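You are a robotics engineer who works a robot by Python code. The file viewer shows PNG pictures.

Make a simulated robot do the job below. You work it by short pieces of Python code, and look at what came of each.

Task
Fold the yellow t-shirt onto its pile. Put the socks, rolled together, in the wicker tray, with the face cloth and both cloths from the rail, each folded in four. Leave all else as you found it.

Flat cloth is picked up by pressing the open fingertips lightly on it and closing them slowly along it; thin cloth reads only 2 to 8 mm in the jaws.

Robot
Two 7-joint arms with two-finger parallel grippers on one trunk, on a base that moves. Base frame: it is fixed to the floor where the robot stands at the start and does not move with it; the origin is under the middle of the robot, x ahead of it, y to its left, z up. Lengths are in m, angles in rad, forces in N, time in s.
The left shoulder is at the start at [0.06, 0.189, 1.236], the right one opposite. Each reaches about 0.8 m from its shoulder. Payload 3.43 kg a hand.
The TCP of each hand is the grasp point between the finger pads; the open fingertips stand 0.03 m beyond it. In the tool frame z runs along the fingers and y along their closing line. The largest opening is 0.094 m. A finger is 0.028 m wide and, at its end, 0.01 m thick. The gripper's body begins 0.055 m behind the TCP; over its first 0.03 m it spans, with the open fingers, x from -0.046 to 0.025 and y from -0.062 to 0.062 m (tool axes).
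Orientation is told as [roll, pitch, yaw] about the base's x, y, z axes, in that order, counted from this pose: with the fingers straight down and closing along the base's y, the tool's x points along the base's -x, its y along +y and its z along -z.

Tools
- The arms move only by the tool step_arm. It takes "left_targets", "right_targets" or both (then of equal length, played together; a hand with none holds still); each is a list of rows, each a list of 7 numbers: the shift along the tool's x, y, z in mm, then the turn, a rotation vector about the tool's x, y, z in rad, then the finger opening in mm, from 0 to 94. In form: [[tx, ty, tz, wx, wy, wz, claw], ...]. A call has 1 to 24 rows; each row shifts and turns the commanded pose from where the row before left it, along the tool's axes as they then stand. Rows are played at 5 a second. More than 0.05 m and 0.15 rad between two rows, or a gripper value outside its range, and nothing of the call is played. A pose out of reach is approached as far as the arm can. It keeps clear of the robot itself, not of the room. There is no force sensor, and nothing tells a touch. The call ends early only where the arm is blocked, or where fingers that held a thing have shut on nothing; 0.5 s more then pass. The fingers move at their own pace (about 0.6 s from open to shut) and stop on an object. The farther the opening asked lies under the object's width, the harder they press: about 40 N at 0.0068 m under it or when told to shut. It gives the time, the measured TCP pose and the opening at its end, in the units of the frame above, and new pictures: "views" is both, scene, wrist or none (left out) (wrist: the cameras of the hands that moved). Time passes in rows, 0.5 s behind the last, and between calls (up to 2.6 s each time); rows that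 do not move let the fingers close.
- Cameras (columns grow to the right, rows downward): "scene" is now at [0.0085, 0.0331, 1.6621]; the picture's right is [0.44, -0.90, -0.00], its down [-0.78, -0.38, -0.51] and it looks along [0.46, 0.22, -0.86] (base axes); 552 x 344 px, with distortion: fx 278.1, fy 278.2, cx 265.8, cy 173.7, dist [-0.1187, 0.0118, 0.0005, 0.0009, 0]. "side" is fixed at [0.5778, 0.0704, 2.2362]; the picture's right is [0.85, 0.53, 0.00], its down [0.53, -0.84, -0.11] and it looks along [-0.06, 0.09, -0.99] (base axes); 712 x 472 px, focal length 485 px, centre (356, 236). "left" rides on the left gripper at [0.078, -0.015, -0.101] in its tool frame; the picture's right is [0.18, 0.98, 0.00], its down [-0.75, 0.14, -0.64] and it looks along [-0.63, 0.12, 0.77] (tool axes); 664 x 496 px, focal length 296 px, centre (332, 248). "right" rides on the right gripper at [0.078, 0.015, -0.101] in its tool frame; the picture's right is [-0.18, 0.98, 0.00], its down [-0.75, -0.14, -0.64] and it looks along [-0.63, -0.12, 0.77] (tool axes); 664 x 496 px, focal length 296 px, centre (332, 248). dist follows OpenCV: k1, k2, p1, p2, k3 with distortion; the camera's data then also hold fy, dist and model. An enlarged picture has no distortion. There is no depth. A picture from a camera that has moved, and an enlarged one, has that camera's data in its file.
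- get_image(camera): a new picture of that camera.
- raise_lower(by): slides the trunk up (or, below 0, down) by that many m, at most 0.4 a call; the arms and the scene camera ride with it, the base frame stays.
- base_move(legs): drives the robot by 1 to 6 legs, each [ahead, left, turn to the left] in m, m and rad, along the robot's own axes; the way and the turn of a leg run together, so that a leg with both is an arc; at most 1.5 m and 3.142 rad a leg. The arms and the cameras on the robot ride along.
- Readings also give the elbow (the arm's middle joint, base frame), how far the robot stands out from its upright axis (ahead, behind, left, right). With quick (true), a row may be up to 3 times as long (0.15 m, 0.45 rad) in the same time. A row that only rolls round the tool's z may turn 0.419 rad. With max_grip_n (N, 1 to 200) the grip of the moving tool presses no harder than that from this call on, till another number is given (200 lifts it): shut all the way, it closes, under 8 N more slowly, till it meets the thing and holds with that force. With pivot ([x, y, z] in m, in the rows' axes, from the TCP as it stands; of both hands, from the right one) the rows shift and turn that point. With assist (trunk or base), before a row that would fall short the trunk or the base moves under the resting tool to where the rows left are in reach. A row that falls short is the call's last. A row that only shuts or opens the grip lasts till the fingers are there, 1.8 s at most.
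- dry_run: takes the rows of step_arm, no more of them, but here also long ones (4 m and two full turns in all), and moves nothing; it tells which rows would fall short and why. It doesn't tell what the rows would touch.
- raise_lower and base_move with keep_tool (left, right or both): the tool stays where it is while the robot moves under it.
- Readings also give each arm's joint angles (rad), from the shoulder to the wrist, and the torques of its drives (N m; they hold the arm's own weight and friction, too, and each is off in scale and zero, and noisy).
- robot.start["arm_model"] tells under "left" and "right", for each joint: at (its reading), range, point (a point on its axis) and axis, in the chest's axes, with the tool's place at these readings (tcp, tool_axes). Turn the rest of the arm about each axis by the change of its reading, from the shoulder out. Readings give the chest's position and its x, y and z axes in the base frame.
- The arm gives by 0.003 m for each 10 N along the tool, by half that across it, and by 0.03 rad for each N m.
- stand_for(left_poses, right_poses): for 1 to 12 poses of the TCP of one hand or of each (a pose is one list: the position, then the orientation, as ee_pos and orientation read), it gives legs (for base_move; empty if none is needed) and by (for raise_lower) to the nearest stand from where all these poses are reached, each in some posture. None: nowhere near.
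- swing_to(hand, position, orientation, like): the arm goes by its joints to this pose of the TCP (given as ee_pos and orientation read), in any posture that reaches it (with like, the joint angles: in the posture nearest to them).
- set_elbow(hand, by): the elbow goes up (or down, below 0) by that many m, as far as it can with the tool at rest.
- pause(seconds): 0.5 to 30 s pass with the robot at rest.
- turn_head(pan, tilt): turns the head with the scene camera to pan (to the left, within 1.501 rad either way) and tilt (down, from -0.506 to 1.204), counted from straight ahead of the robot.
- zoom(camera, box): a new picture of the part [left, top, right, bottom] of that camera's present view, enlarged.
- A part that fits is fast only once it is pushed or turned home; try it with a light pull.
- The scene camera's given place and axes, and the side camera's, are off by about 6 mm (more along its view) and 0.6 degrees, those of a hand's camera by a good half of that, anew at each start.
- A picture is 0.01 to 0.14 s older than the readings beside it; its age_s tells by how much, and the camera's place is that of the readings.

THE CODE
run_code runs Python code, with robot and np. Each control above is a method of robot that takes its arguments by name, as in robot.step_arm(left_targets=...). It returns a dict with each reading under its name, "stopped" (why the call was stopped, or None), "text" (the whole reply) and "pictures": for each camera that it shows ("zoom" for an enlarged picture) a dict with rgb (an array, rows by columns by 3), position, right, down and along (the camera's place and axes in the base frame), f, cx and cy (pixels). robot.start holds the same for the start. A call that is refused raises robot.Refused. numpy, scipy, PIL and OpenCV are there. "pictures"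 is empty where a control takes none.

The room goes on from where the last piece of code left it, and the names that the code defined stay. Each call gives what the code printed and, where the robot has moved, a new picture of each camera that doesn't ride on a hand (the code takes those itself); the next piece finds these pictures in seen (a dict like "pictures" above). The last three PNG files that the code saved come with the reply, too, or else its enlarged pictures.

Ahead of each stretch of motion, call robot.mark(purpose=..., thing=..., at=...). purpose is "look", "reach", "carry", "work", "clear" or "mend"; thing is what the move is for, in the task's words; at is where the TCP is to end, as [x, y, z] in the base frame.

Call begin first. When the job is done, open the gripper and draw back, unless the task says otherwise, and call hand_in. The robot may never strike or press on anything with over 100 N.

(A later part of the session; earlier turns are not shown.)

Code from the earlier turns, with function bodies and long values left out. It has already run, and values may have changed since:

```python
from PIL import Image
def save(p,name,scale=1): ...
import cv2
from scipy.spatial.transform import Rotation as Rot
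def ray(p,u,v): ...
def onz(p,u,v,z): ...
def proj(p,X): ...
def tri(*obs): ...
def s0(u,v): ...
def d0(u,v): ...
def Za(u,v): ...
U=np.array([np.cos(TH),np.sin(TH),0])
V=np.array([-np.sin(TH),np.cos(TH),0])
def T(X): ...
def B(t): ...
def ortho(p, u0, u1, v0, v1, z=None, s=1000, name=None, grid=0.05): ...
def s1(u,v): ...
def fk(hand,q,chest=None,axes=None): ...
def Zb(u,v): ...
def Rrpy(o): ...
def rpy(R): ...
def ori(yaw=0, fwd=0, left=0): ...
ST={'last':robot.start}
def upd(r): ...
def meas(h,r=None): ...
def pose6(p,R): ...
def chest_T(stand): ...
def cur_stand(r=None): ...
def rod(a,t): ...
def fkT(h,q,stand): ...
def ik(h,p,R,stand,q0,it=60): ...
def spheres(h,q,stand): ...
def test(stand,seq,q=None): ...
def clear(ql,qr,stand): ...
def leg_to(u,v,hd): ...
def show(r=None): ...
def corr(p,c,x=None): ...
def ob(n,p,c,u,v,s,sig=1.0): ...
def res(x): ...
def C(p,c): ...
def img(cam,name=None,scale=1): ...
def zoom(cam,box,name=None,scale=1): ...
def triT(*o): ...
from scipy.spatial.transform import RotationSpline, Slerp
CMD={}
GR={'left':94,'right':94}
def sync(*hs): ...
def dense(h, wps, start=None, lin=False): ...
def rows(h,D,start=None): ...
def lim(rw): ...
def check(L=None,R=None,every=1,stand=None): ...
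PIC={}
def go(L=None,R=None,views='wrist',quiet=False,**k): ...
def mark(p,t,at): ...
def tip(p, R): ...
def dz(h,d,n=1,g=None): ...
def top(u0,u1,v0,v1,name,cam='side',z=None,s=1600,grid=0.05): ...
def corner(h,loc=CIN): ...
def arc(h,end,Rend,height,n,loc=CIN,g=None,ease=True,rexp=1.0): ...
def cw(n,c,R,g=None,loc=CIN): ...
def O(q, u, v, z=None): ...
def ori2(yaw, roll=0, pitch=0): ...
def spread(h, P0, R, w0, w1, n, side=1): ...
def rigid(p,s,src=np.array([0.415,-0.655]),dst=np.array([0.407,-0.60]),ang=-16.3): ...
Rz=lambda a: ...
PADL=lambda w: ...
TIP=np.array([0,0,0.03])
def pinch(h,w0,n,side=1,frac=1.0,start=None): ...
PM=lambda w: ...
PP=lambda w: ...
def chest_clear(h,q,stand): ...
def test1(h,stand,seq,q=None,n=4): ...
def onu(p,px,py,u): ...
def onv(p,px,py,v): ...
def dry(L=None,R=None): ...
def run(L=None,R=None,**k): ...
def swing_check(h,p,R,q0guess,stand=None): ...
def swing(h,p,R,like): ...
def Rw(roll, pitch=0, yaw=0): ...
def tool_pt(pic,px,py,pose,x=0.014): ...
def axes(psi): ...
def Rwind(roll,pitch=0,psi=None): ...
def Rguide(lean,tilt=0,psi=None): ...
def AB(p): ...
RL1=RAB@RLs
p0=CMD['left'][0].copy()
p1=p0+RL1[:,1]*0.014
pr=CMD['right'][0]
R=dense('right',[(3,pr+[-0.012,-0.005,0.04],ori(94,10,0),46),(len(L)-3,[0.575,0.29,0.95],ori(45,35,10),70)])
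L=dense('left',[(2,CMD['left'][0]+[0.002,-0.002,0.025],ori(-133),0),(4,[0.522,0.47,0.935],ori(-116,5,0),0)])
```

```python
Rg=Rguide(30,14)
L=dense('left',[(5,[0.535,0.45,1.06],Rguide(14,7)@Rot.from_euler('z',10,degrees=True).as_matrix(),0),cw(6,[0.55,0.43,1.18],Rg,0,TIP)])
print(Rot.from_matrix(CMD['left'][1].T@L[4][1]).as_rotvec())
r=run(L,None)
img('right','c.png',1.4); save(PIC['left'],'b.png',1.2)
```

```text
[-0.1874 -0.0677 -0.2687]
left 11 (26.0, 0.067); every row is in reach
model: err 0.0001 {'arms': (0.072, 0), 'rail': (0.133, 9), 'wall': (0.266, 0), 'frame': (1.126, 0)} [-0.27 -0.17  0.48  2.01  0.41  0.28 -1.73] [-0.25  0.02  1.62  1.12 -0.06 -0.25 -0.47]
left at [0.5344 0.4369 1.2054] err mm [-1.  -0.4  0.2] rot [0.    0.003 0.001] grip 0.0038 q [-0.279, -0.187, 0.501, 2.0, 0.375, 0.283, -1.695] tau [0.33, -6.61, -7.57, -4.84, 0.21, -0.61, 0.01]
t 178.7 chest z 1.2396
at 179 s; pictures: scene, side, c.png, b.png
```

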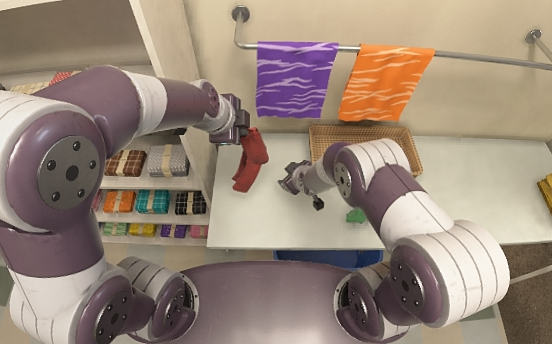

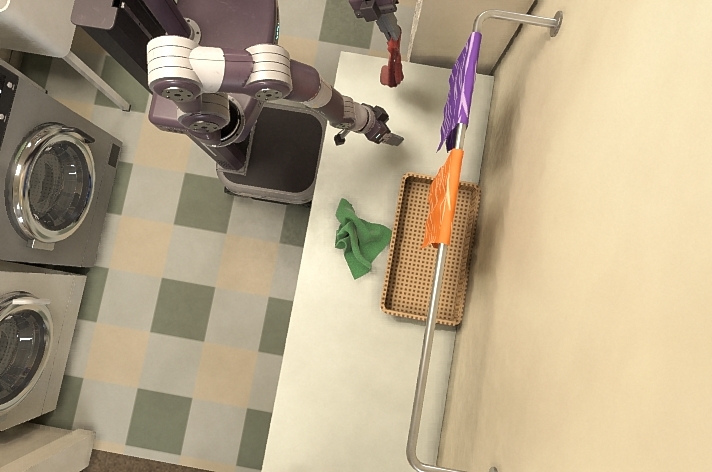

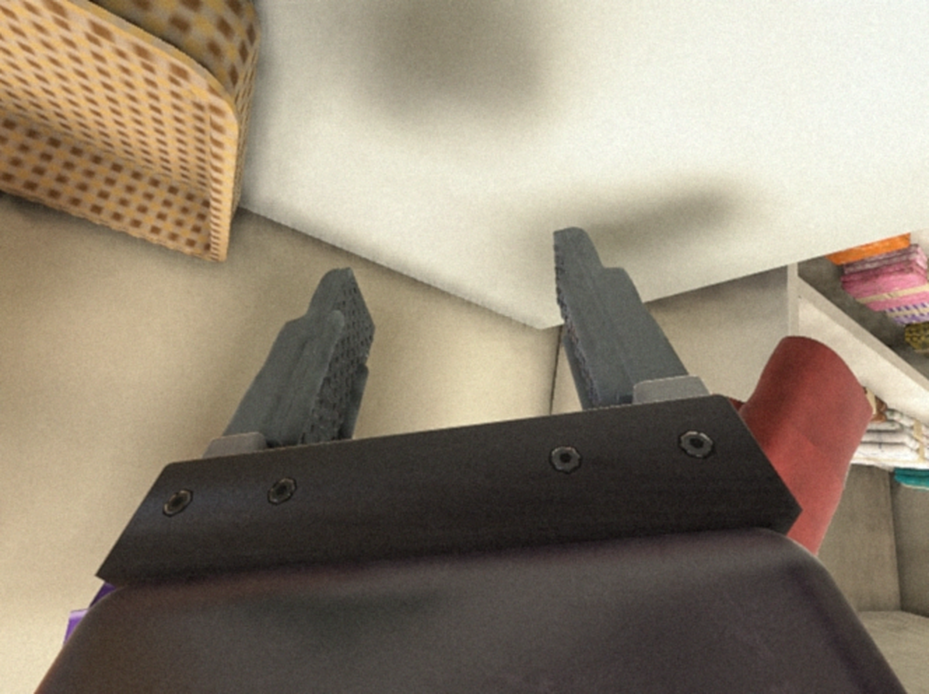

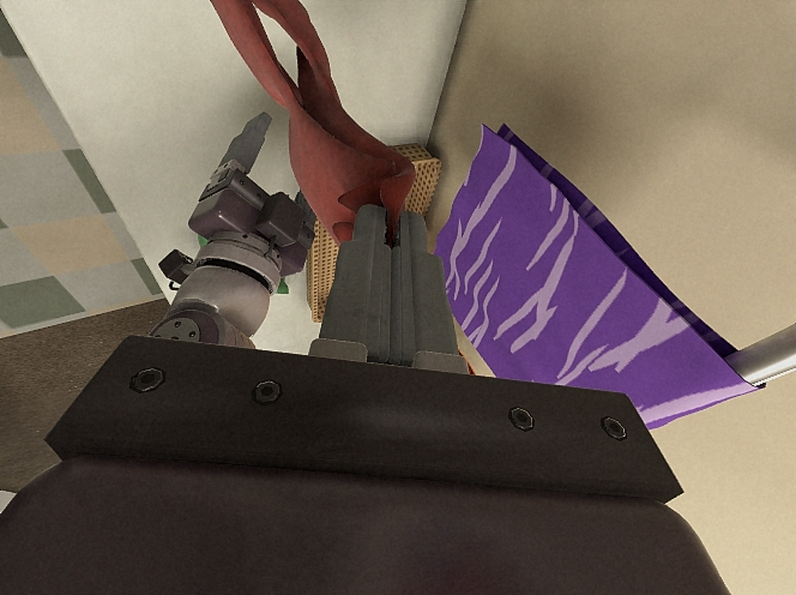

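```python
zs=zoom('scene',[205,115,295,205],'a.png',1.3)
zt=zoom('side',[360,20,430,100],'b.png',1.3)
print(zs['rgb'].shape,zt['rgb'].shape)
```

```text
(347, 552, 3) (472, 712, 3)
at 181 s; pictures: a.png, b.png
```

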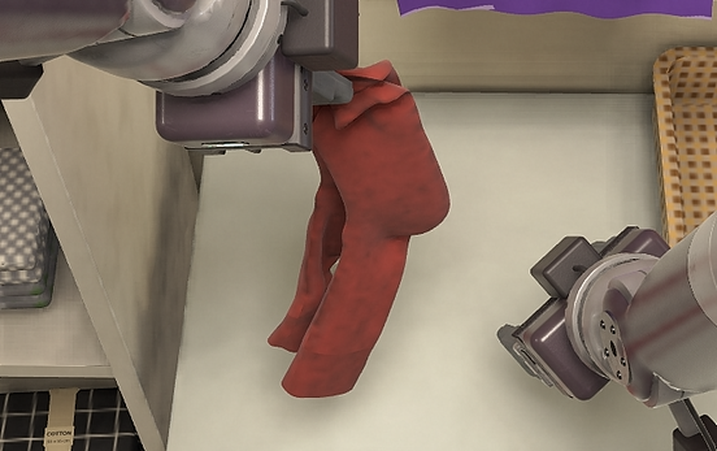

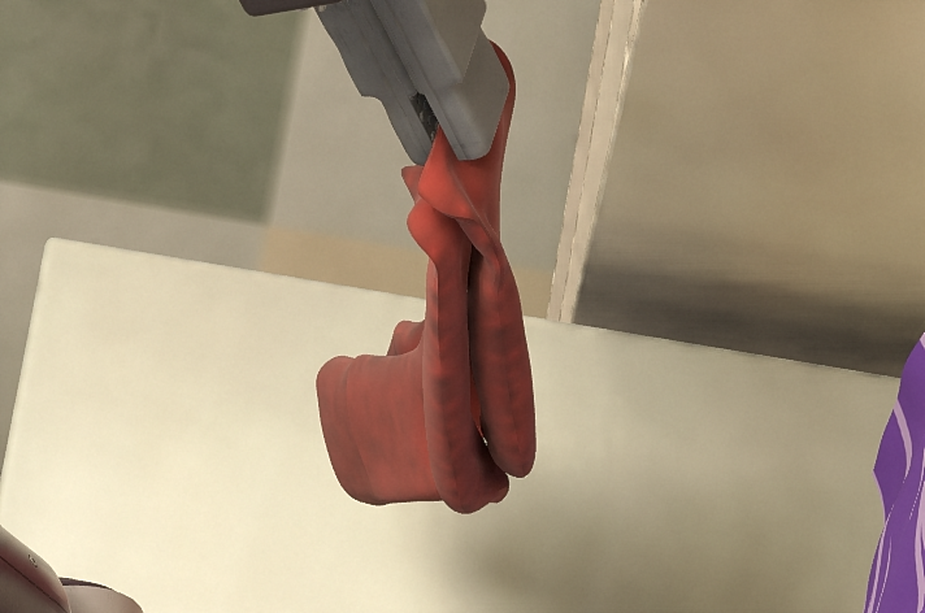

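```python
zs=zoom('scene',[205,115,295,205]); zt=zoom('side',[360,20,430,100])
print('heel-side cuff corner',triT((zs,350/1.3,390/1.3),(zt,362/1.3,503/1.3)))
print('instep-side cuff corner',triT((zs,283/1.3,388/1.3),(zt,318/1.3,372/1.3)))
print('heel B',triT((zs,445/1.3,215/1.3),(zt,465/1.3,510/1.3)))
print('A cuff',triT((zs,268/1.3,342/1.3),(zt,400/1.3,322/1.3)))
def front(p,u,v0,v1,z0,z1,name,s=2000,grid=0.02):
    H=int((z1-z0)*s); W_=int((v1-v0)*s)
    zz=z1-(np.arange(H)+.5)/s; vv=v1-(np.arange(W_)+.5)/s
    G=u*U+vv[None,:,None]*V+zz[:,None,None]*np.array([0,0,1.])
    px=proj(p,G.reshape(-1,3)).reshape(H,W_,2).astype('float32')
    im=cv2.remap(np.ascontiguousarray(p['rgb']).astype('uint8'),px[...,0],px[...,1],cv2.INTER_CUBIC); ov=im.copy()
    for g in np.arange(np.ceil(z0/grid)*grid,z1,grid): y=int((z1-g)*s); cv2.line(ov,(0,y),(W_,y),(0,0,255),1)
    for g in np.arange(np.ceil(v0/grid)*grid,v1,grid): x=int((v1-g)*s); cv2.line(ov,(x,0),(x,H),(0,0,255),1)
    im=cv2.addWeighted(ov,0.3,im,0.7,0)
    for g in np.arange(np.ceil(z0/grid)*grid,z1,grid): cv2.putText(im,'%.2f'%g,(2,int((z1-g)*s)-2),cv2.FONT_HERSHEY_SIMPLEX,0.4,(0,0,160),1,cv2.LINE_AA)
    for g in np.arange(np.ceil(v0/grid)*grid,v1,grid): cv2.putText(im,'%.2f'%g,(int((v1-g)*s)+2,12),cv2.FONT_HERSHEY_SIMPLEX,0.35,(0,0,160),1,cv2.LINE_AA)
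    Image.fromarray(im).save(name)
front(zs,0.54,0.32,0.54,0.86,1.24,'a.png')
save(zs,'b.png',1.3); save(zt,'c.png',1.3)
```

```text
heel-side cuff corner (array([0.5332, 0.4301, 0.9001]), [0.0002, 0.0002])
instep-side cuff corner (array([0.5121, 0.4649, 0.9361]), [0.0045, 0.0045])
heel B (array([0.5703, 0.3706, 1.0423]), [0.0003, 0.0003])
A cuff (array([0.5372, 0.477 , 0.9528]), [0.0009, 0.0009])
at 184 s; pictures: a.png, b.png, c.png
```

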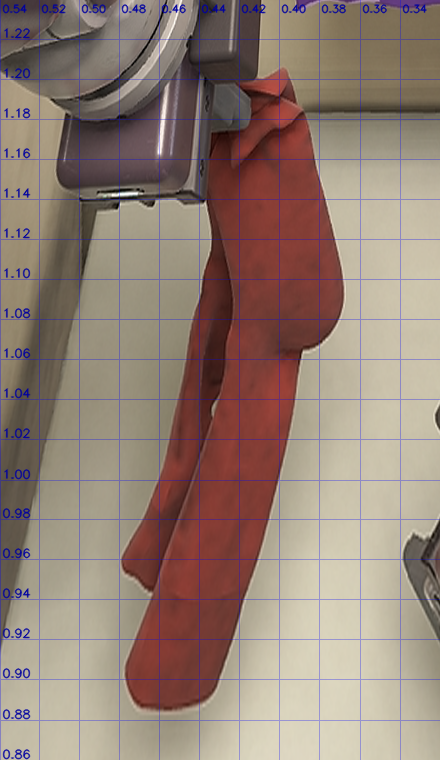

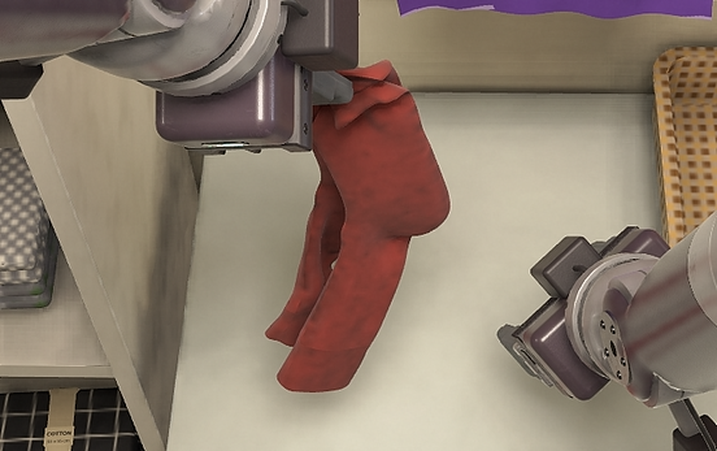

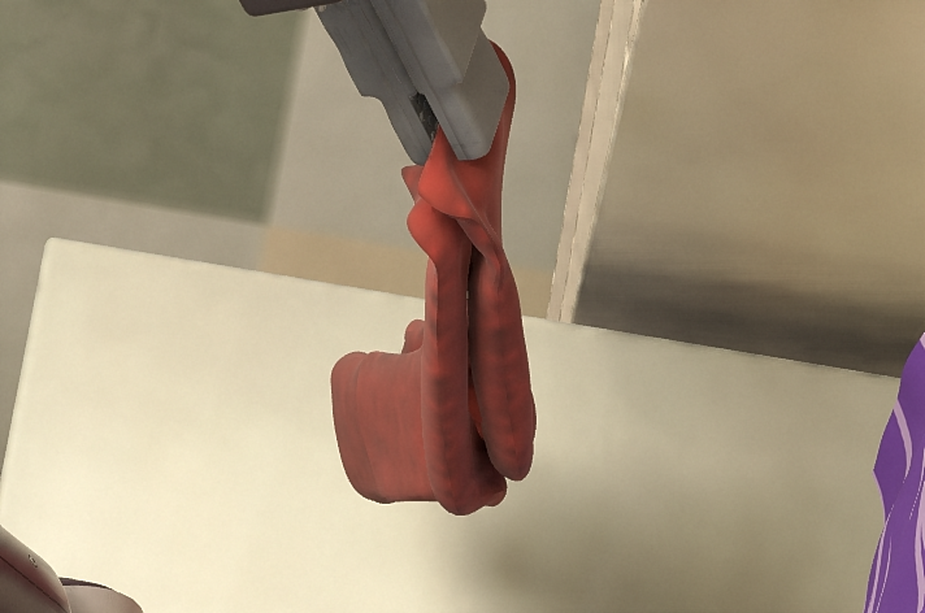

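```python
Rw0=Rwind(-180,8)
pre=np.array([0.538,0.345,0.946])
q1=swing_check('right',pre,Rw0,[-0.1,1.2,0.55,1.15,-1.5,-1.7,-2.9])
st=cur_stand(); q0=np.array(ST['last']['right_joint angles'])
for t in np.linspace(0,1,9):
    s=spheres('right',q0+(q1-q0)*t,st); k=(s[:,2]-s[:,3]).argmin(); print(round(t,2),'lowest',s[k].round(3),'max v',(s[-12:,1]+s[-12:,3]).max().round(3))
```

```text
target q [ 0.12  1.38  0.58  1.01 -1.65 -1.73 -2.97] 0.0
[0.573 0.289 0.951] [ 0.57  0.16 -0.8 ] {'arms': 0.131, 'rail': 0.136, 'wall': 0.266, 'frame': 1.126} 0.113
[0.624 0.302 0.961] [ 0.68  0.29 -0.67] {'arms': 0.135, 'rail': 0.136, 'wall': 0.214, 'frame': 1.115} 0.139
[0.653 0.324 0.965] [ 0.71  0.47 -0.53] {'arms': 0.141, 'rail': 0.136, 'wall': 0.185, 'frame': 1.101} 0.151
[0.656 0.347 0.964] [ 0.63  0.68 -0.38] {'arms': 0.137, 'rail': 0.136, 'wall': 0.182, 'frame': 1.085} 0.148
[0.635 0.362 0.958] [ 0.47  0.86 -0.22] {'arms': 0.145, 'rail': 0.136, 'wall': 0.186, 'frame': 1.067} 0.141
[0.593 0.363 0.951] [ 0.24  0.97 -0.05] {'arms': 0.162, 'rail': 0.136, 'wall': 0.225, 'frame': 1.049} 0.135
[0.538 0.345 0.946] [0.   0.99 0.14] {'arms': 0.187, 'rail': 0.136, 'wall': 0.255, 'frame': 1.031} 0.131
0.0 lowest [0.58  0.291 0.942 0.02 ] max v 0.347
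0.12 lowest [0.621 0.301 0.95  0.02 ] max v 0.337
0.25 lowest [0.65  0.317 0.956 0.02 ] max v 0.337
0.38 lowest [0.587 0.288 0.964 0.033] max v 0.356
0.5 lowest [0.606 0.284 0.952 0.033] max v 0.375
0.62 lowest [0.616 0.284 0.942 0.033] max v 0.389
0.75 lowest [0.615 0.286 0.934 0.033] max v 0.395
0.88 lowest [0.602 0.285 0.929 0.033] max v 0.392
1.0 lowest [0.538 0.142 0.917 0.042] max v 0.377
at 184 s; pictures: none, as the robot has not moved
```

```python
q1=swing_check('right',pre,Rw0,[0.1,1.3,0.5,1.0,-1.6,-1.7,-2.75])
for t in np.linspace(0,1,11):
    q=q0+(q1-q0)*t; P,A,Rt=fkT('right',q,st); c=P[-1]+Rt@[0.085,0.015,-0.108]; print(round(t,2),c.round(3),round(np.hypot(max(0,0.70-c[0]),max(0,1.06-c[2]))-0.028,3))
```

```text
target q [ 0.12  1.38  0.59  1.01 -1.65 -1.73 -2.97] 0.0
[0.573 0.289 0.951] [ 0.57  0.16 -0.8 ] {'arms': 0.131, 'rail': 0.136, 'wall': 0.266, 'frame': 1.126} 0.113
[0.624 0.302 0.961] [ 0.68  0.29 -0.67] {'arms': 0.135, 'rail': 0.136, 'wall': 0.214, 'frame': 1.115} 0.139
[0.653 0.324 0.965] [ 0.71  0.47 -0.53] {'arms': 0.141, 'rail': 0.136, 'wall': 0.185, 'frame': 1.101} 0.151
[0.656 0.347 0.964] [ 0.63  0.68 -0.38] {'arms': 0.137, 'rail': 0.136, 'wall': 0.182, 'frame': 1.085} 0.148
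[0.635 0.362 0.958] [ 0.47  0.86 -0.22] {'arms': 0.145, 'rail': 0.136, 'wall': 0.186, 'frame': 1.067} 0.141
[0.593 0.363 0.951] [ 0.24  0.97 -0.05] {'arms': 0.162, 'rail': 0.136, 'wall': 0.225, 'frame': 1.049} 0.135
[0.538 0.345 0.946] [0.   0.99 0.14] {'arms': 0.187, 'rail': 0.136, 'wall': 0.255, 'frame': 1.031} 0.131
0.0 [0.456 0.226 0.99 ] 0.226
0.1 [0.507 0.204 0.989] 0.178
0.2 [0.557 0.194 0.994] 0.13
0.3 [0.601 0.195 1.002] 0.087
0.4 [0.635 0.205 1.011] 0.053
0.5 [0.654 0.221 1.021] 0.032
0.6 [0.658 0.237 1.028] 0.025
0.7 [0.646 0.249 1.032] 0.033
0.8 [0.622 0.252 1.031] 0.055
0.9 [0.59  0.244 1.026] 0.087
1.0 [0.553 0.226 1.015] 0.126
at 184 s; pictures: none, as the robot has not moved
```

```python
q1,e=ik('right',pre,Rw0,st,[0.12,1.28,0.85,0.75,-1.65,-1.73,-2.87]); print(q1.round(2),e)
mark('reach','socks',pre)
r=swing('right',pre,Rw0,q1); GR['right']=68.6
pr=img('right','c.png',1.4)
zs=zoom('scene',[205,115,325,215],'a.png',1.4)
```

```text
[ 0.12  1.28  0.86  0.75 -1.64 -1.73 -2.89] 3.664400154725016e-05
t 187.3 stopped None stand [0.1124 0.3706 0.0074 1.2361]
left [0.5357 0.4363 1.2054] z [ 0.483 -0.241 -0.842] y [0.867 0.    0.498] grip 0.0038 q [-0.279, -0.126, 0.384, 2.066, 0.387, 0.274, -1.707] tau [-0.06, -7.49, -7.52, -4.74, 0.15, -0.64, 0.01]
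right [0.538  0.3453 0.9458] z [0.    0.99  0.141] y [ 1.     0.    -0.001] grip 0.0686 q [0.117, 1.253, 0.883, 0.756, -1.641, -1.735, -2.89] tau [-0.53, -13.33, -5.17, -1.47, 0.3, -1.11, 0.0]
at 187 s; pictures: scene, side, c.png, a.png
```

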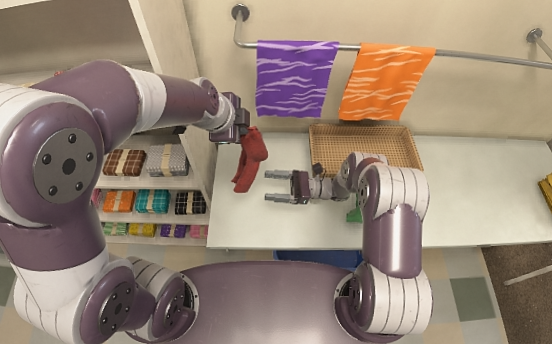

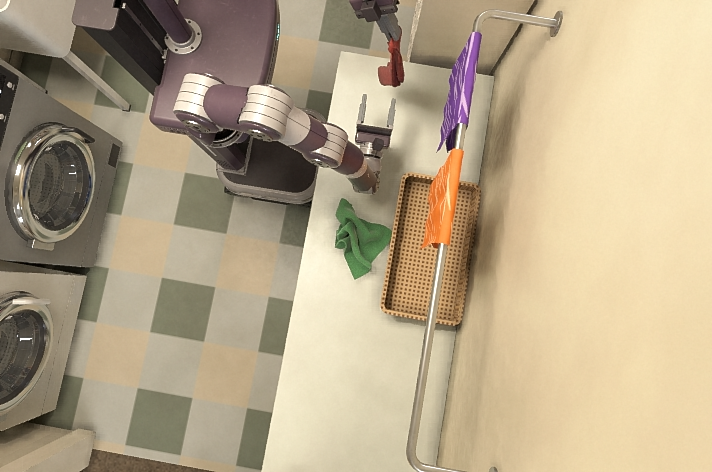

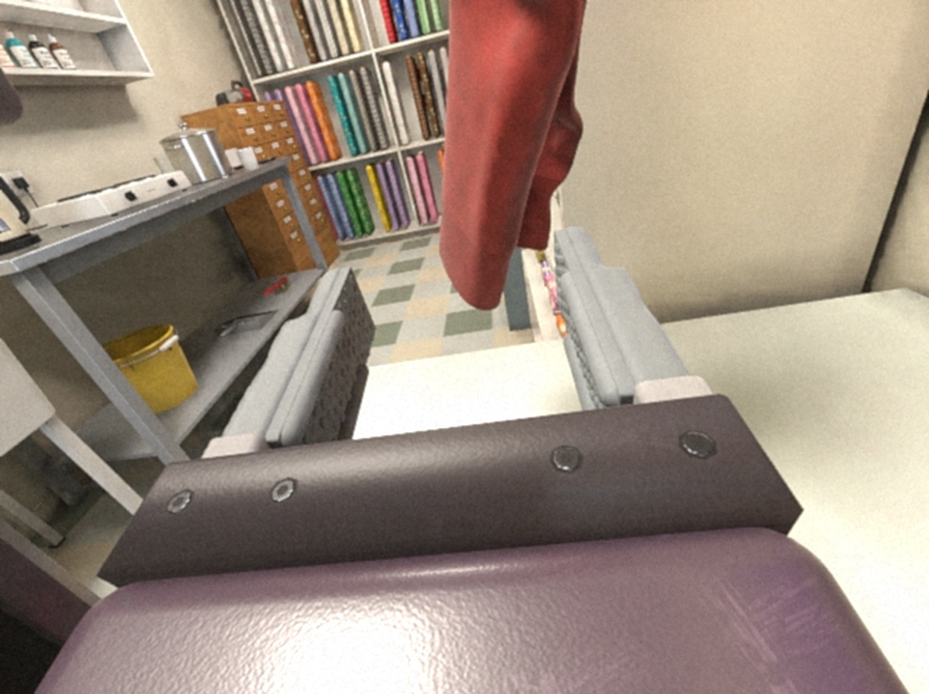

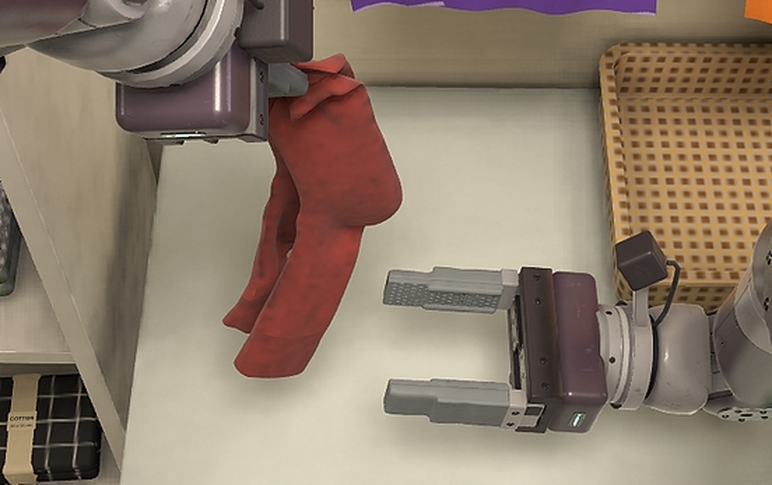

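```python
zr=zoom('right',[280,0,460,240],'b.png',1.4)
print('B corner',triT((zs,300/1.4,372/1.4),(pr,485/1.4,306/1.4)))
print('B instep corner',triT((zs,235/1.4,368/1.4),(pr,442/1.4,250/1.4)))
for v in (0.41,0.43,0.45,0.47): print(v,'A low',onv(pr,540/1.4,248/1.4,v).round(4),'A bulge',onv(pr,581/1.4,135/1.4,v).round(4))
front(zs,0.54,0.32,0.54,0.86,1.24,'a.png')
```

```text
B corner (array([0.5385, 0.4343, 0.9069]), [0.0053, 0.0053])
B instep corner (array([0.5215, 0.472 , 0.9322]), [0.0, 0.0])
0.41 A low [0.5722 0.41   0.9453] A bulge [0.5911 0.41   0.9861]
0.43 A low [0.5741 0.43   0.9382] A bulge [0.5953 0.43   0.9837]
0.45 A low [0.5761 0.45   0.9311] A bulge [0.5994 0.45   0.9813]
0.47 A low [0.5781 0.47   0.924 ] A bulge [0.6035 0.47   0.9788]
at 187 s; pictures: b.png, a.png
```

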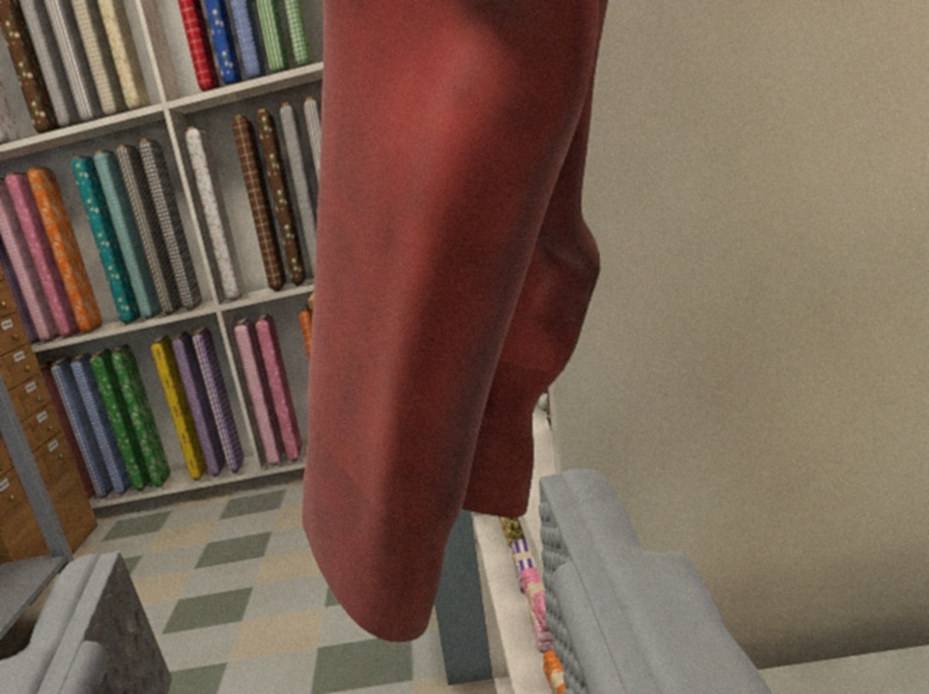

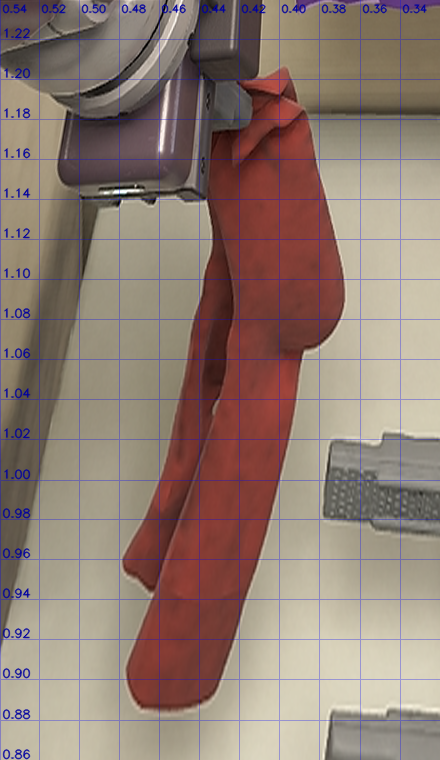

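```python
W=np.array([0.553,0.431,0.953])
mark('reach','socks',W)
R=dense('right',[(2,[0.553,0.365,0.947],Rw0,90),(3,W,Rw0,88),(4,W,Rw0,0),(3,W,Rw0,0)])
r=run(None,R)
save(PIC['right'],'c.png',1.2)
zs=zoom('scene',[205,115,325,215],'b.png',1.4); front(zs,0.55,0.32,0.54,0.86,1.24,'a.png')
```

```text
right 12 (29.0, 0.001); every row is in reach
model: err 0.0 {'arms': (0.129, 4), 'rail': (0.135, 0), 'wall': (0.24, 1), 'frame': (1.042, 0)} [-0.28 -0.13  0.38  2.07  0.39  0.27 -1.71] [-0.11  1.27  0.83  0.73 -1.41 -1.67 -2.84]
right at [0.5532 0.4315 0.9526] err mm [ 0.2  0.5 -0.4] rot [0.002 0.003 0.   ] grip 0.008 q [-0.113, 1.264, 0.846, 0.731, -1.414, -1.67, -2.843] tau [-0.37, -13.7, -6.02, -2.21, 0.34, -1.12, 0.01]
t 195.1 chest z 1.2361
at 195 s; pictures: scene, side, c.png, b.png, a.png
```

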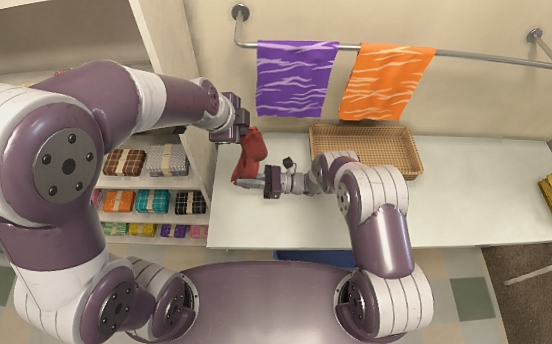

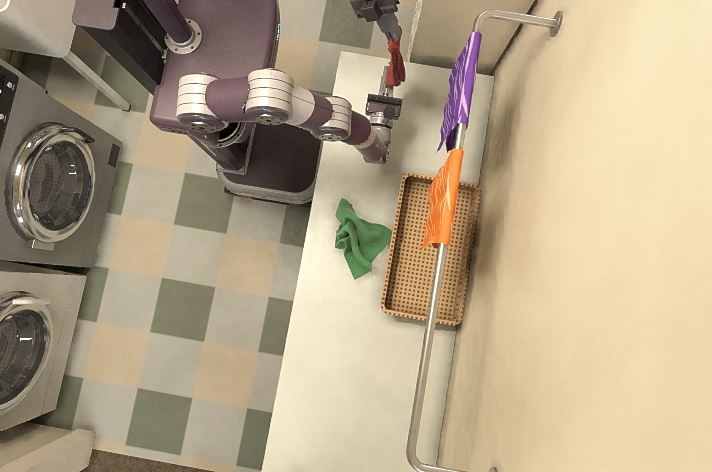

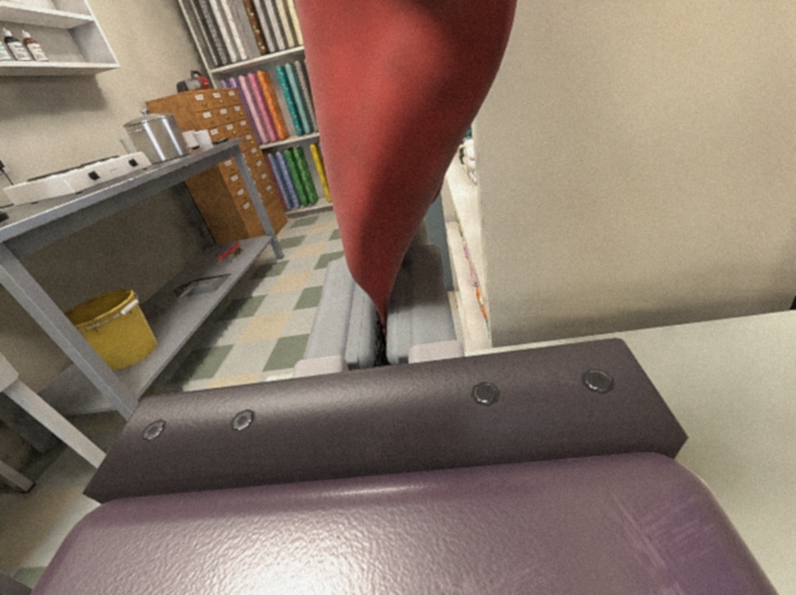

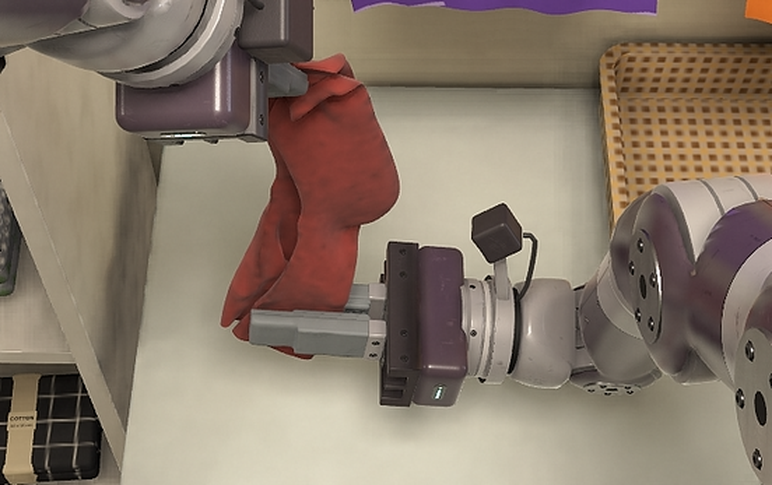

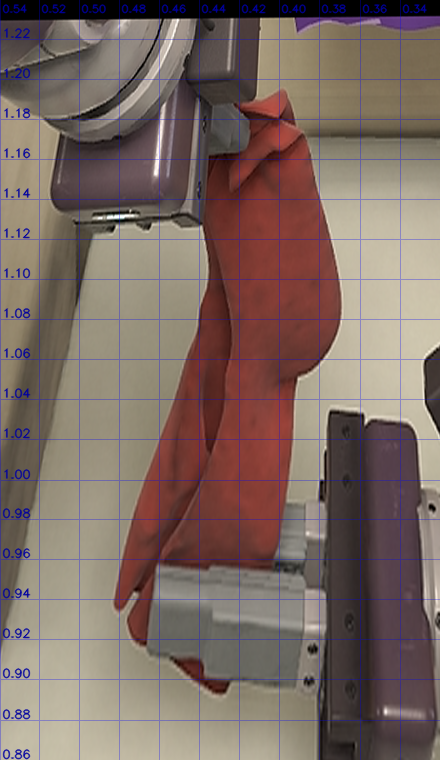

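```python
from scipy.optimize import brentq
def wound(theta,hx=0.0165,hy=0.018,grow=0.0045):
    # length taken up and tangent point radius after a relative turn theta (deg); spiral of the core's mean radius
    r0=(4*hx+4*hy)/(2*np.pi); t=np.radians(theta)
    return r0*t+0.5*grow/(2*np.pi)*t*t*0.6, r0+grow*t/(2*np.pi)*0.6
L0=0.222
def guide(roll_done,gam):
    # gam: direction (deg from straight up, toward the robot) in which the free web leaves the roll
    w,r=wound(roll_done+gam); k=min(1,(roll_done+gam)/60.)
    ell=L0+0.008-w-0.0; g=np.radians(gam)
    d=np.array([-np.sin(g),np.cos(g)]); n=np.array([np.cos(g),np.sin(g)])
    return ell*d+k*r*n, ell
for rd,g in [(0,0),(30,2),(90,6),(180,15),(260,40),(330,80),(330,110)]: print(rd,g,*[np.round(x,3) for x in guide(rd,g)])
AX=np.array([W[0],0,W[2]+0.002])
print(corner('left',TIP)-AX)
R=[(W,Rwind(-180+15*i,8),0.) for i in range(1,13)]
L=[]
for i in range(1,13):
    t=i/12; xy,ell=guide(15*i,15*t+4*min(1,i/3))
    v=np.interp(i,[0,3,8,12],[0.43,0.458,0.468,0.462])
    c=np.array([AX[0]+xy[0],v,AX[2]+xy[1]]); L.append((c-Rg@TIP,Rg,0.)); print(c.round(3),end=' ')
mark('work','socks',W)
r=run(L,R)
zs=zoom('scene',[205,115,325,215],'b.png',1.4); save(PIC['left'],'c.png',1.2); zoom('side',[350,40,430,130],'a.png',1.2)
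```

```text
0 0 [0.   0.23] 0.23
30 2 [0.004 0.218] 0.218
90 6 [0.002 0.194] 0.193
180 15 [-0.017  0.154] 0.153
260 40 [-0.052  0.099] 0.109
330 80 [-0.057  0.035] 0.062
330 110 [-0.054  0.007] 0.049
[-0.0029  0.4294  0.2251]
[0.549 0.439 1.178] [0.546 0.449 1.172] [0.544 0.458 1.165] [0.543 0.46  1.159] [0.54  0.462 1.153] [0.537 0.464 1.146] [0.535 0.466 1.139] [0.532 0.468 1.133] [0.53  0.466 1.126] [0.529 0.465 1.119] [0.527 0.464 1.112] [0.526 0.462 1.106] left 12 (11.8, 0.0); right 12 (0.0, 0.262); every row is in reach
model: err 0.0002 {'arms': (0.131, 11), 'rail': (0.134, 0), 'wall': (0.199, 4), 'frame': (1.095, 7)} [-0.17 -0.28  0.82  2.01  1.32  0.17 -2.74] [-0.11  1.43  0.41  1.12 -1.43 -1.69  0.18]
left at [0.5115 0.4678 1.1308] err mm [ 0.1 -1.5  0.1] rot [0.001 0.004 0.002] grip 0.0038 q [-0.183, -0.33, 0.887, 1.976, 1.206, 0.164, -2.616] tau [-0.59, -5.83, -8.35, -4.19, 0.06, -0.19, 0.02]
right at [0.5528 0.4314 0.9534] err mm [-0.2  0.4  0.4] rot [-0.002  0.001 -0.   ] grip 0.0079 q [-0.113, 1.417, 0.433, 1.112, -1.429, -1.684, 0.178] tau [-0.46, -14.27, -6.11, -1.5, 0.19, -1.16, 0.04]
t 198.7 chest z 1.2391
at 199 s; pictures: scene, side, b.png, c.png, a.png
```

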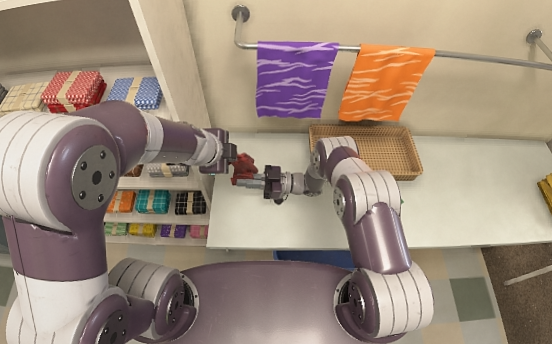

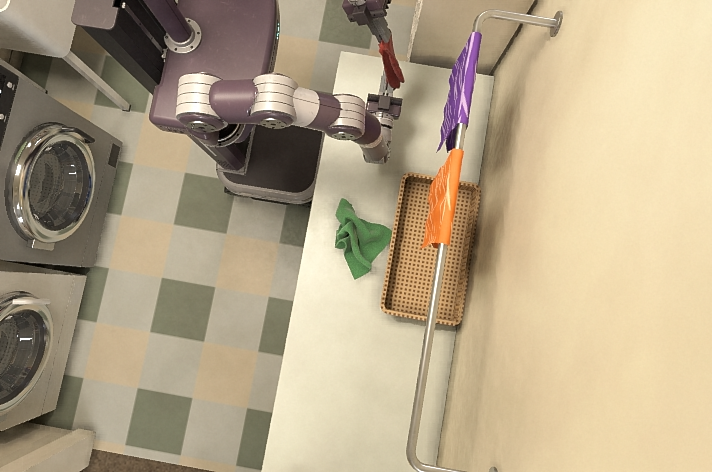

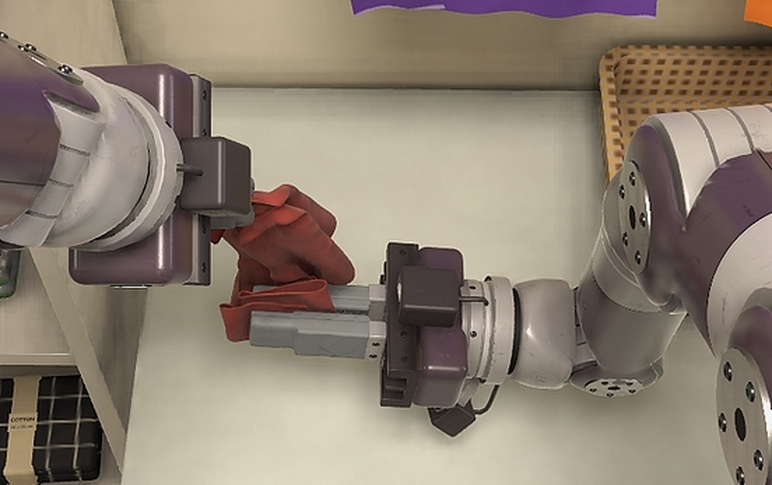

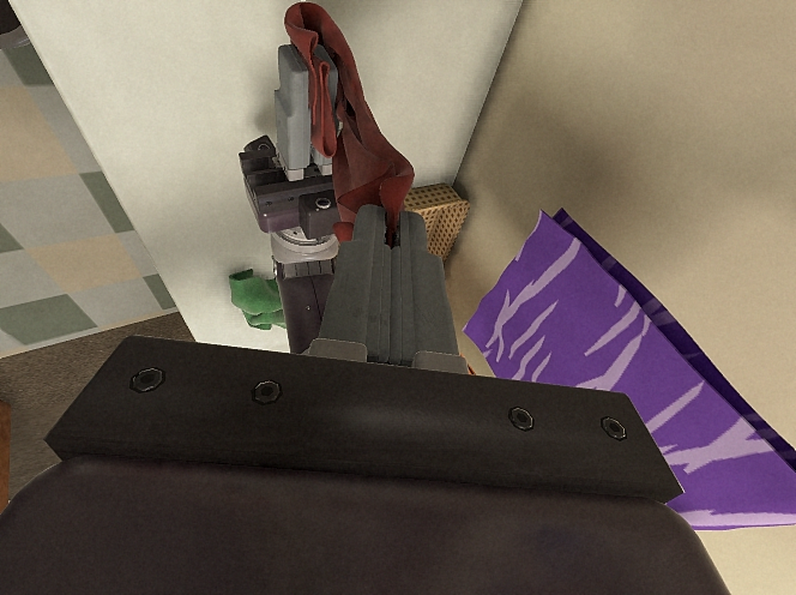

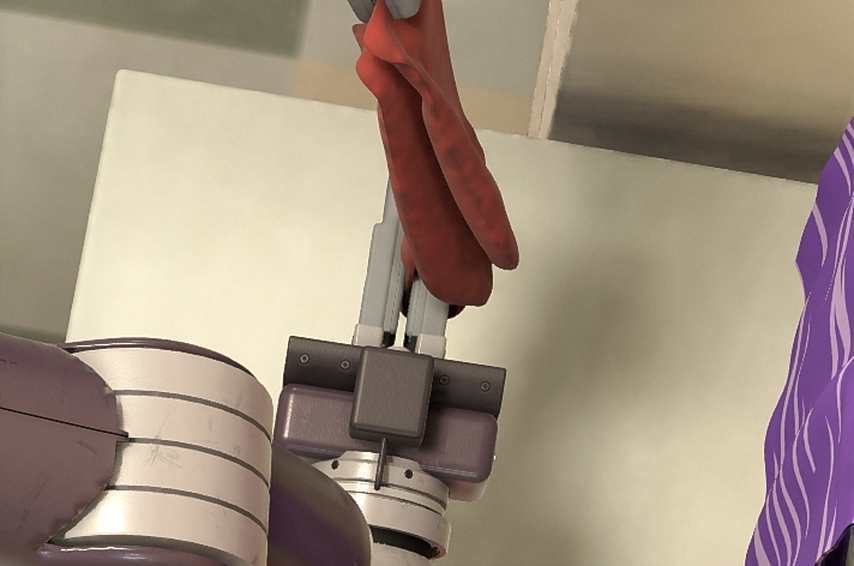

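```python
n=13; rollE=156
R=[(W,Rwind(min(rollE,13*i),8),0.) for i in range(1,n+1)]
L=[]; sl=Slerp([0,1],Rot.from_matrix([Rg,Rguide(14,3)]))
for i in range(1,n+1):
    t=i/n; gam=19+(105-19)*t**1.5
    xy,ell=guide(180+min(rollE,13*i),gam); g=np.radians(gam)
    xy=xy-np.array([-np.sin(g),np.cos(g)])*0.007*t
    v=np.interp(t,[0,0.5,1],[0.462,0.455,0.452]); Rr=sl(min(1,t*1.6)).as_matrix()
    c=np.array([AX[0]+xy[0],v,AX[2]+xy[1]]); L.append((c-Rr@TIP,Rr,0.)); print(c.round(3),end=' ')
r=run(L,R)
zs=zoom('scene',[205,115,325,215],'b.png',1.4); save(PIC['left'],'c.png',1.2); zoom('side',[350,40,430,130],'a.png',1.2)
```

```text
[0.524 0.461 1.098] [0.518 0.46  1.09 ] [0.512 0.459 1.08 ] [0.506 0.458 1.069] [0.5   0.457 1.057] [0.495 0.456 1.045] [0.492 0.455 1.032] [0.49  0.454 1.019] [0.491 0.454 1.006] [0.494 0.453 0.994] [0.499 0.453 0.984] [0.505 0.452 0.976] [0.507 0.452 0.969] left 13 (13.0, 0.042); right 13 (0.0, 0.227); every row is in reach
model: err 0.0002 {'arms': (0.021, 12), 'rail': (0.175, 0), 'wall': (0.239, 0), 'frame': (1.095, 0)} [-0.33  0.32  0.65  1.94  1.05 -0.03 -2.3 ] [-0.11  1.54  0.17  1.29 -1.43 -1.69  2.86]
left at [0.4996 0.4523 0.9983] err mm [ 0.2 -1.3  0.5] rot [-0.    -0.001 -0.001] grip 0.0038 q [-0.342, 0.311, 0.648, 1.951, 0.986, -0.037, -2.232] tau [0.06, -10.34, -7.55, -2.14, 0.02, -0.16, -0.02]
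right at [0.5536 0.4308 0.9529] err mm [ 0.6 -0.2 -0.1] rot [-0.007 -0.002  0.   ] grip 0.0079 q [-0.112, 1.52, 0.194, 1.29, -1.435, -1.686, 2.857] tau [-0.41, -14.74, -6.36, -1.33, 0.16, -1.3, 0.05]
t 202.1 chest z 1.2389
at 203 s; pictures: scene, side, b.png, c.png, a.png
```

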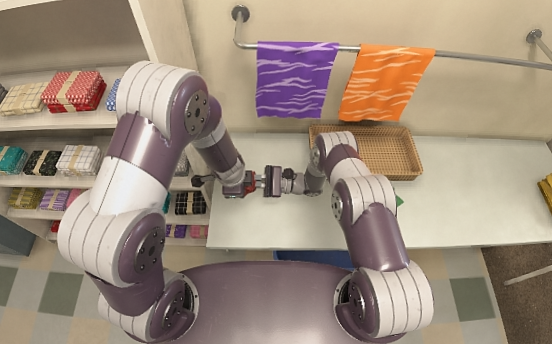

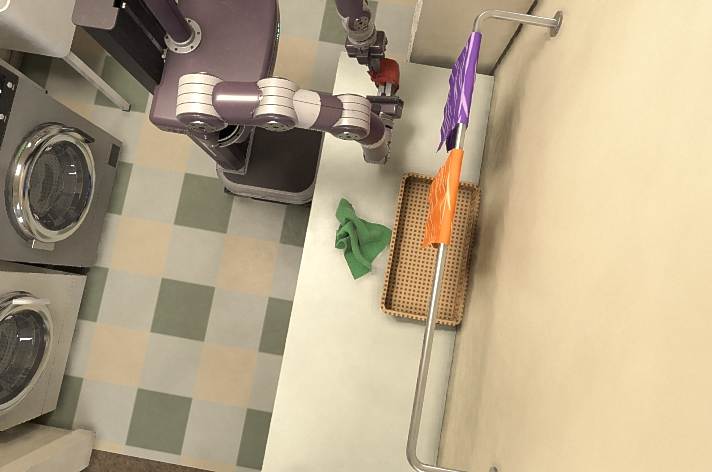

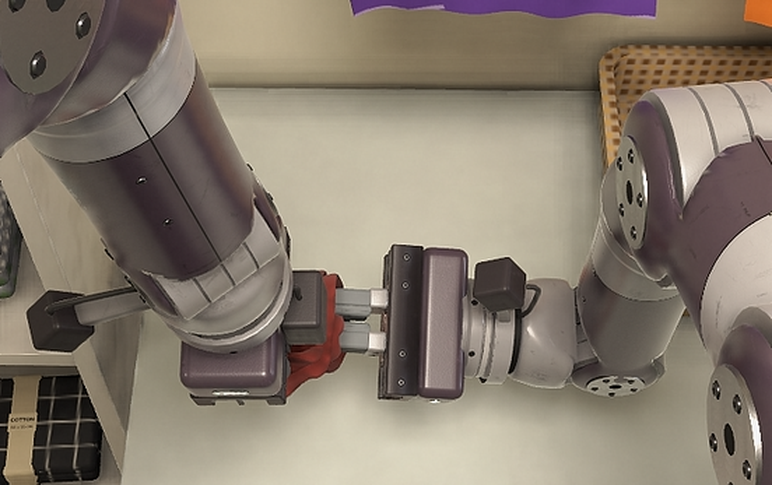

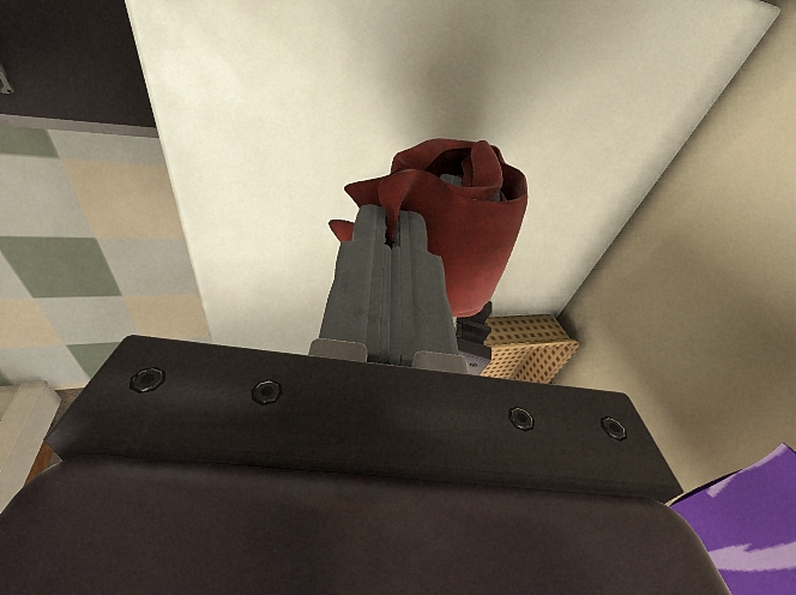

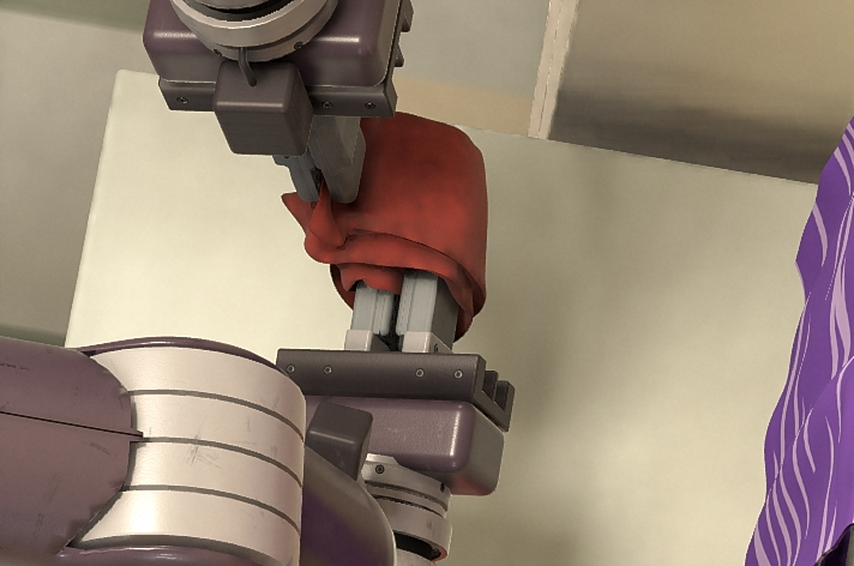

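```python
mark('reach','socks',[0.553,0.479,1.025])
Ra=Rguide(14,8); Rb=Rguide(0,4)
FAR=lambda w: np.array([0,w/2000,0.03])
print(Ra[:,1])
L=dense('left',[cw(2,[0.510,0.452,0.953],Ra,0,FAR(4)),cw(2,[0.510,0.453,0.951],Ra,26,FAR(26)),cw(3,[0.508,0.462,0.997],Rguide(8,7),34,FAR(34)),cw(4,[0.551,0.479,1.000],Rb,88,TIP)],lin=True)
R=dense('right',[(2,W,Rwind(162,8),0),(len(L)-2,None,None,0)])
r=run(L,R)
zs=zoom('scene',[205,125,325,225],'b.png',1.4); save(PIC['left'],'c.png',1.4); zt=zoom('side',[350,40,430,130],'a.png',1.2)
```

```text
[ 0.9703 -0.      0.2419]
left 11 (16.5, 0.044); right 11 (0.0, 0.052); every row is in reach
model: err 0.0001 {'arms': (0.013, 1), 'rail': (0.119, 10), 'wall': (0.239, 0), 'frame': (1.095, 0)} [-0.17  0.69  0.03  1.95  0.15  0.47 -1.54] [-0.11  1.54  0.18  1.28 -1.43 -1.69  2.97]
left at [0.5507 0.481  1.03  ] err mm [-0.3 -0.1  0.1] rot [ 0.002 -0.002 -0.002] grip 0.0877 q [-0.178, 0.654, 0.079, 1.932, 0.147, 0.468, -1.532] tau [-0.19, -13.81, -7.34, -2.66, 0.04, -0.07, 0.03]
right at [0.553  0.431  0.9528] err mm [-0.   0.  -0.2] rot [ 0.002 -0.004 -0.001] grip 0.0079 q [-0.113, 1.529, 0.187, 1.29, -1.433, -1.695, 2.957] tau [-0.4, -14.58, -6.27, -1.33, 0.15, -1.22, 0.09]
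t 205.4 chest z 1.2389
at 205 s; pictures: scene, side, b.png, c.png, a.png
```

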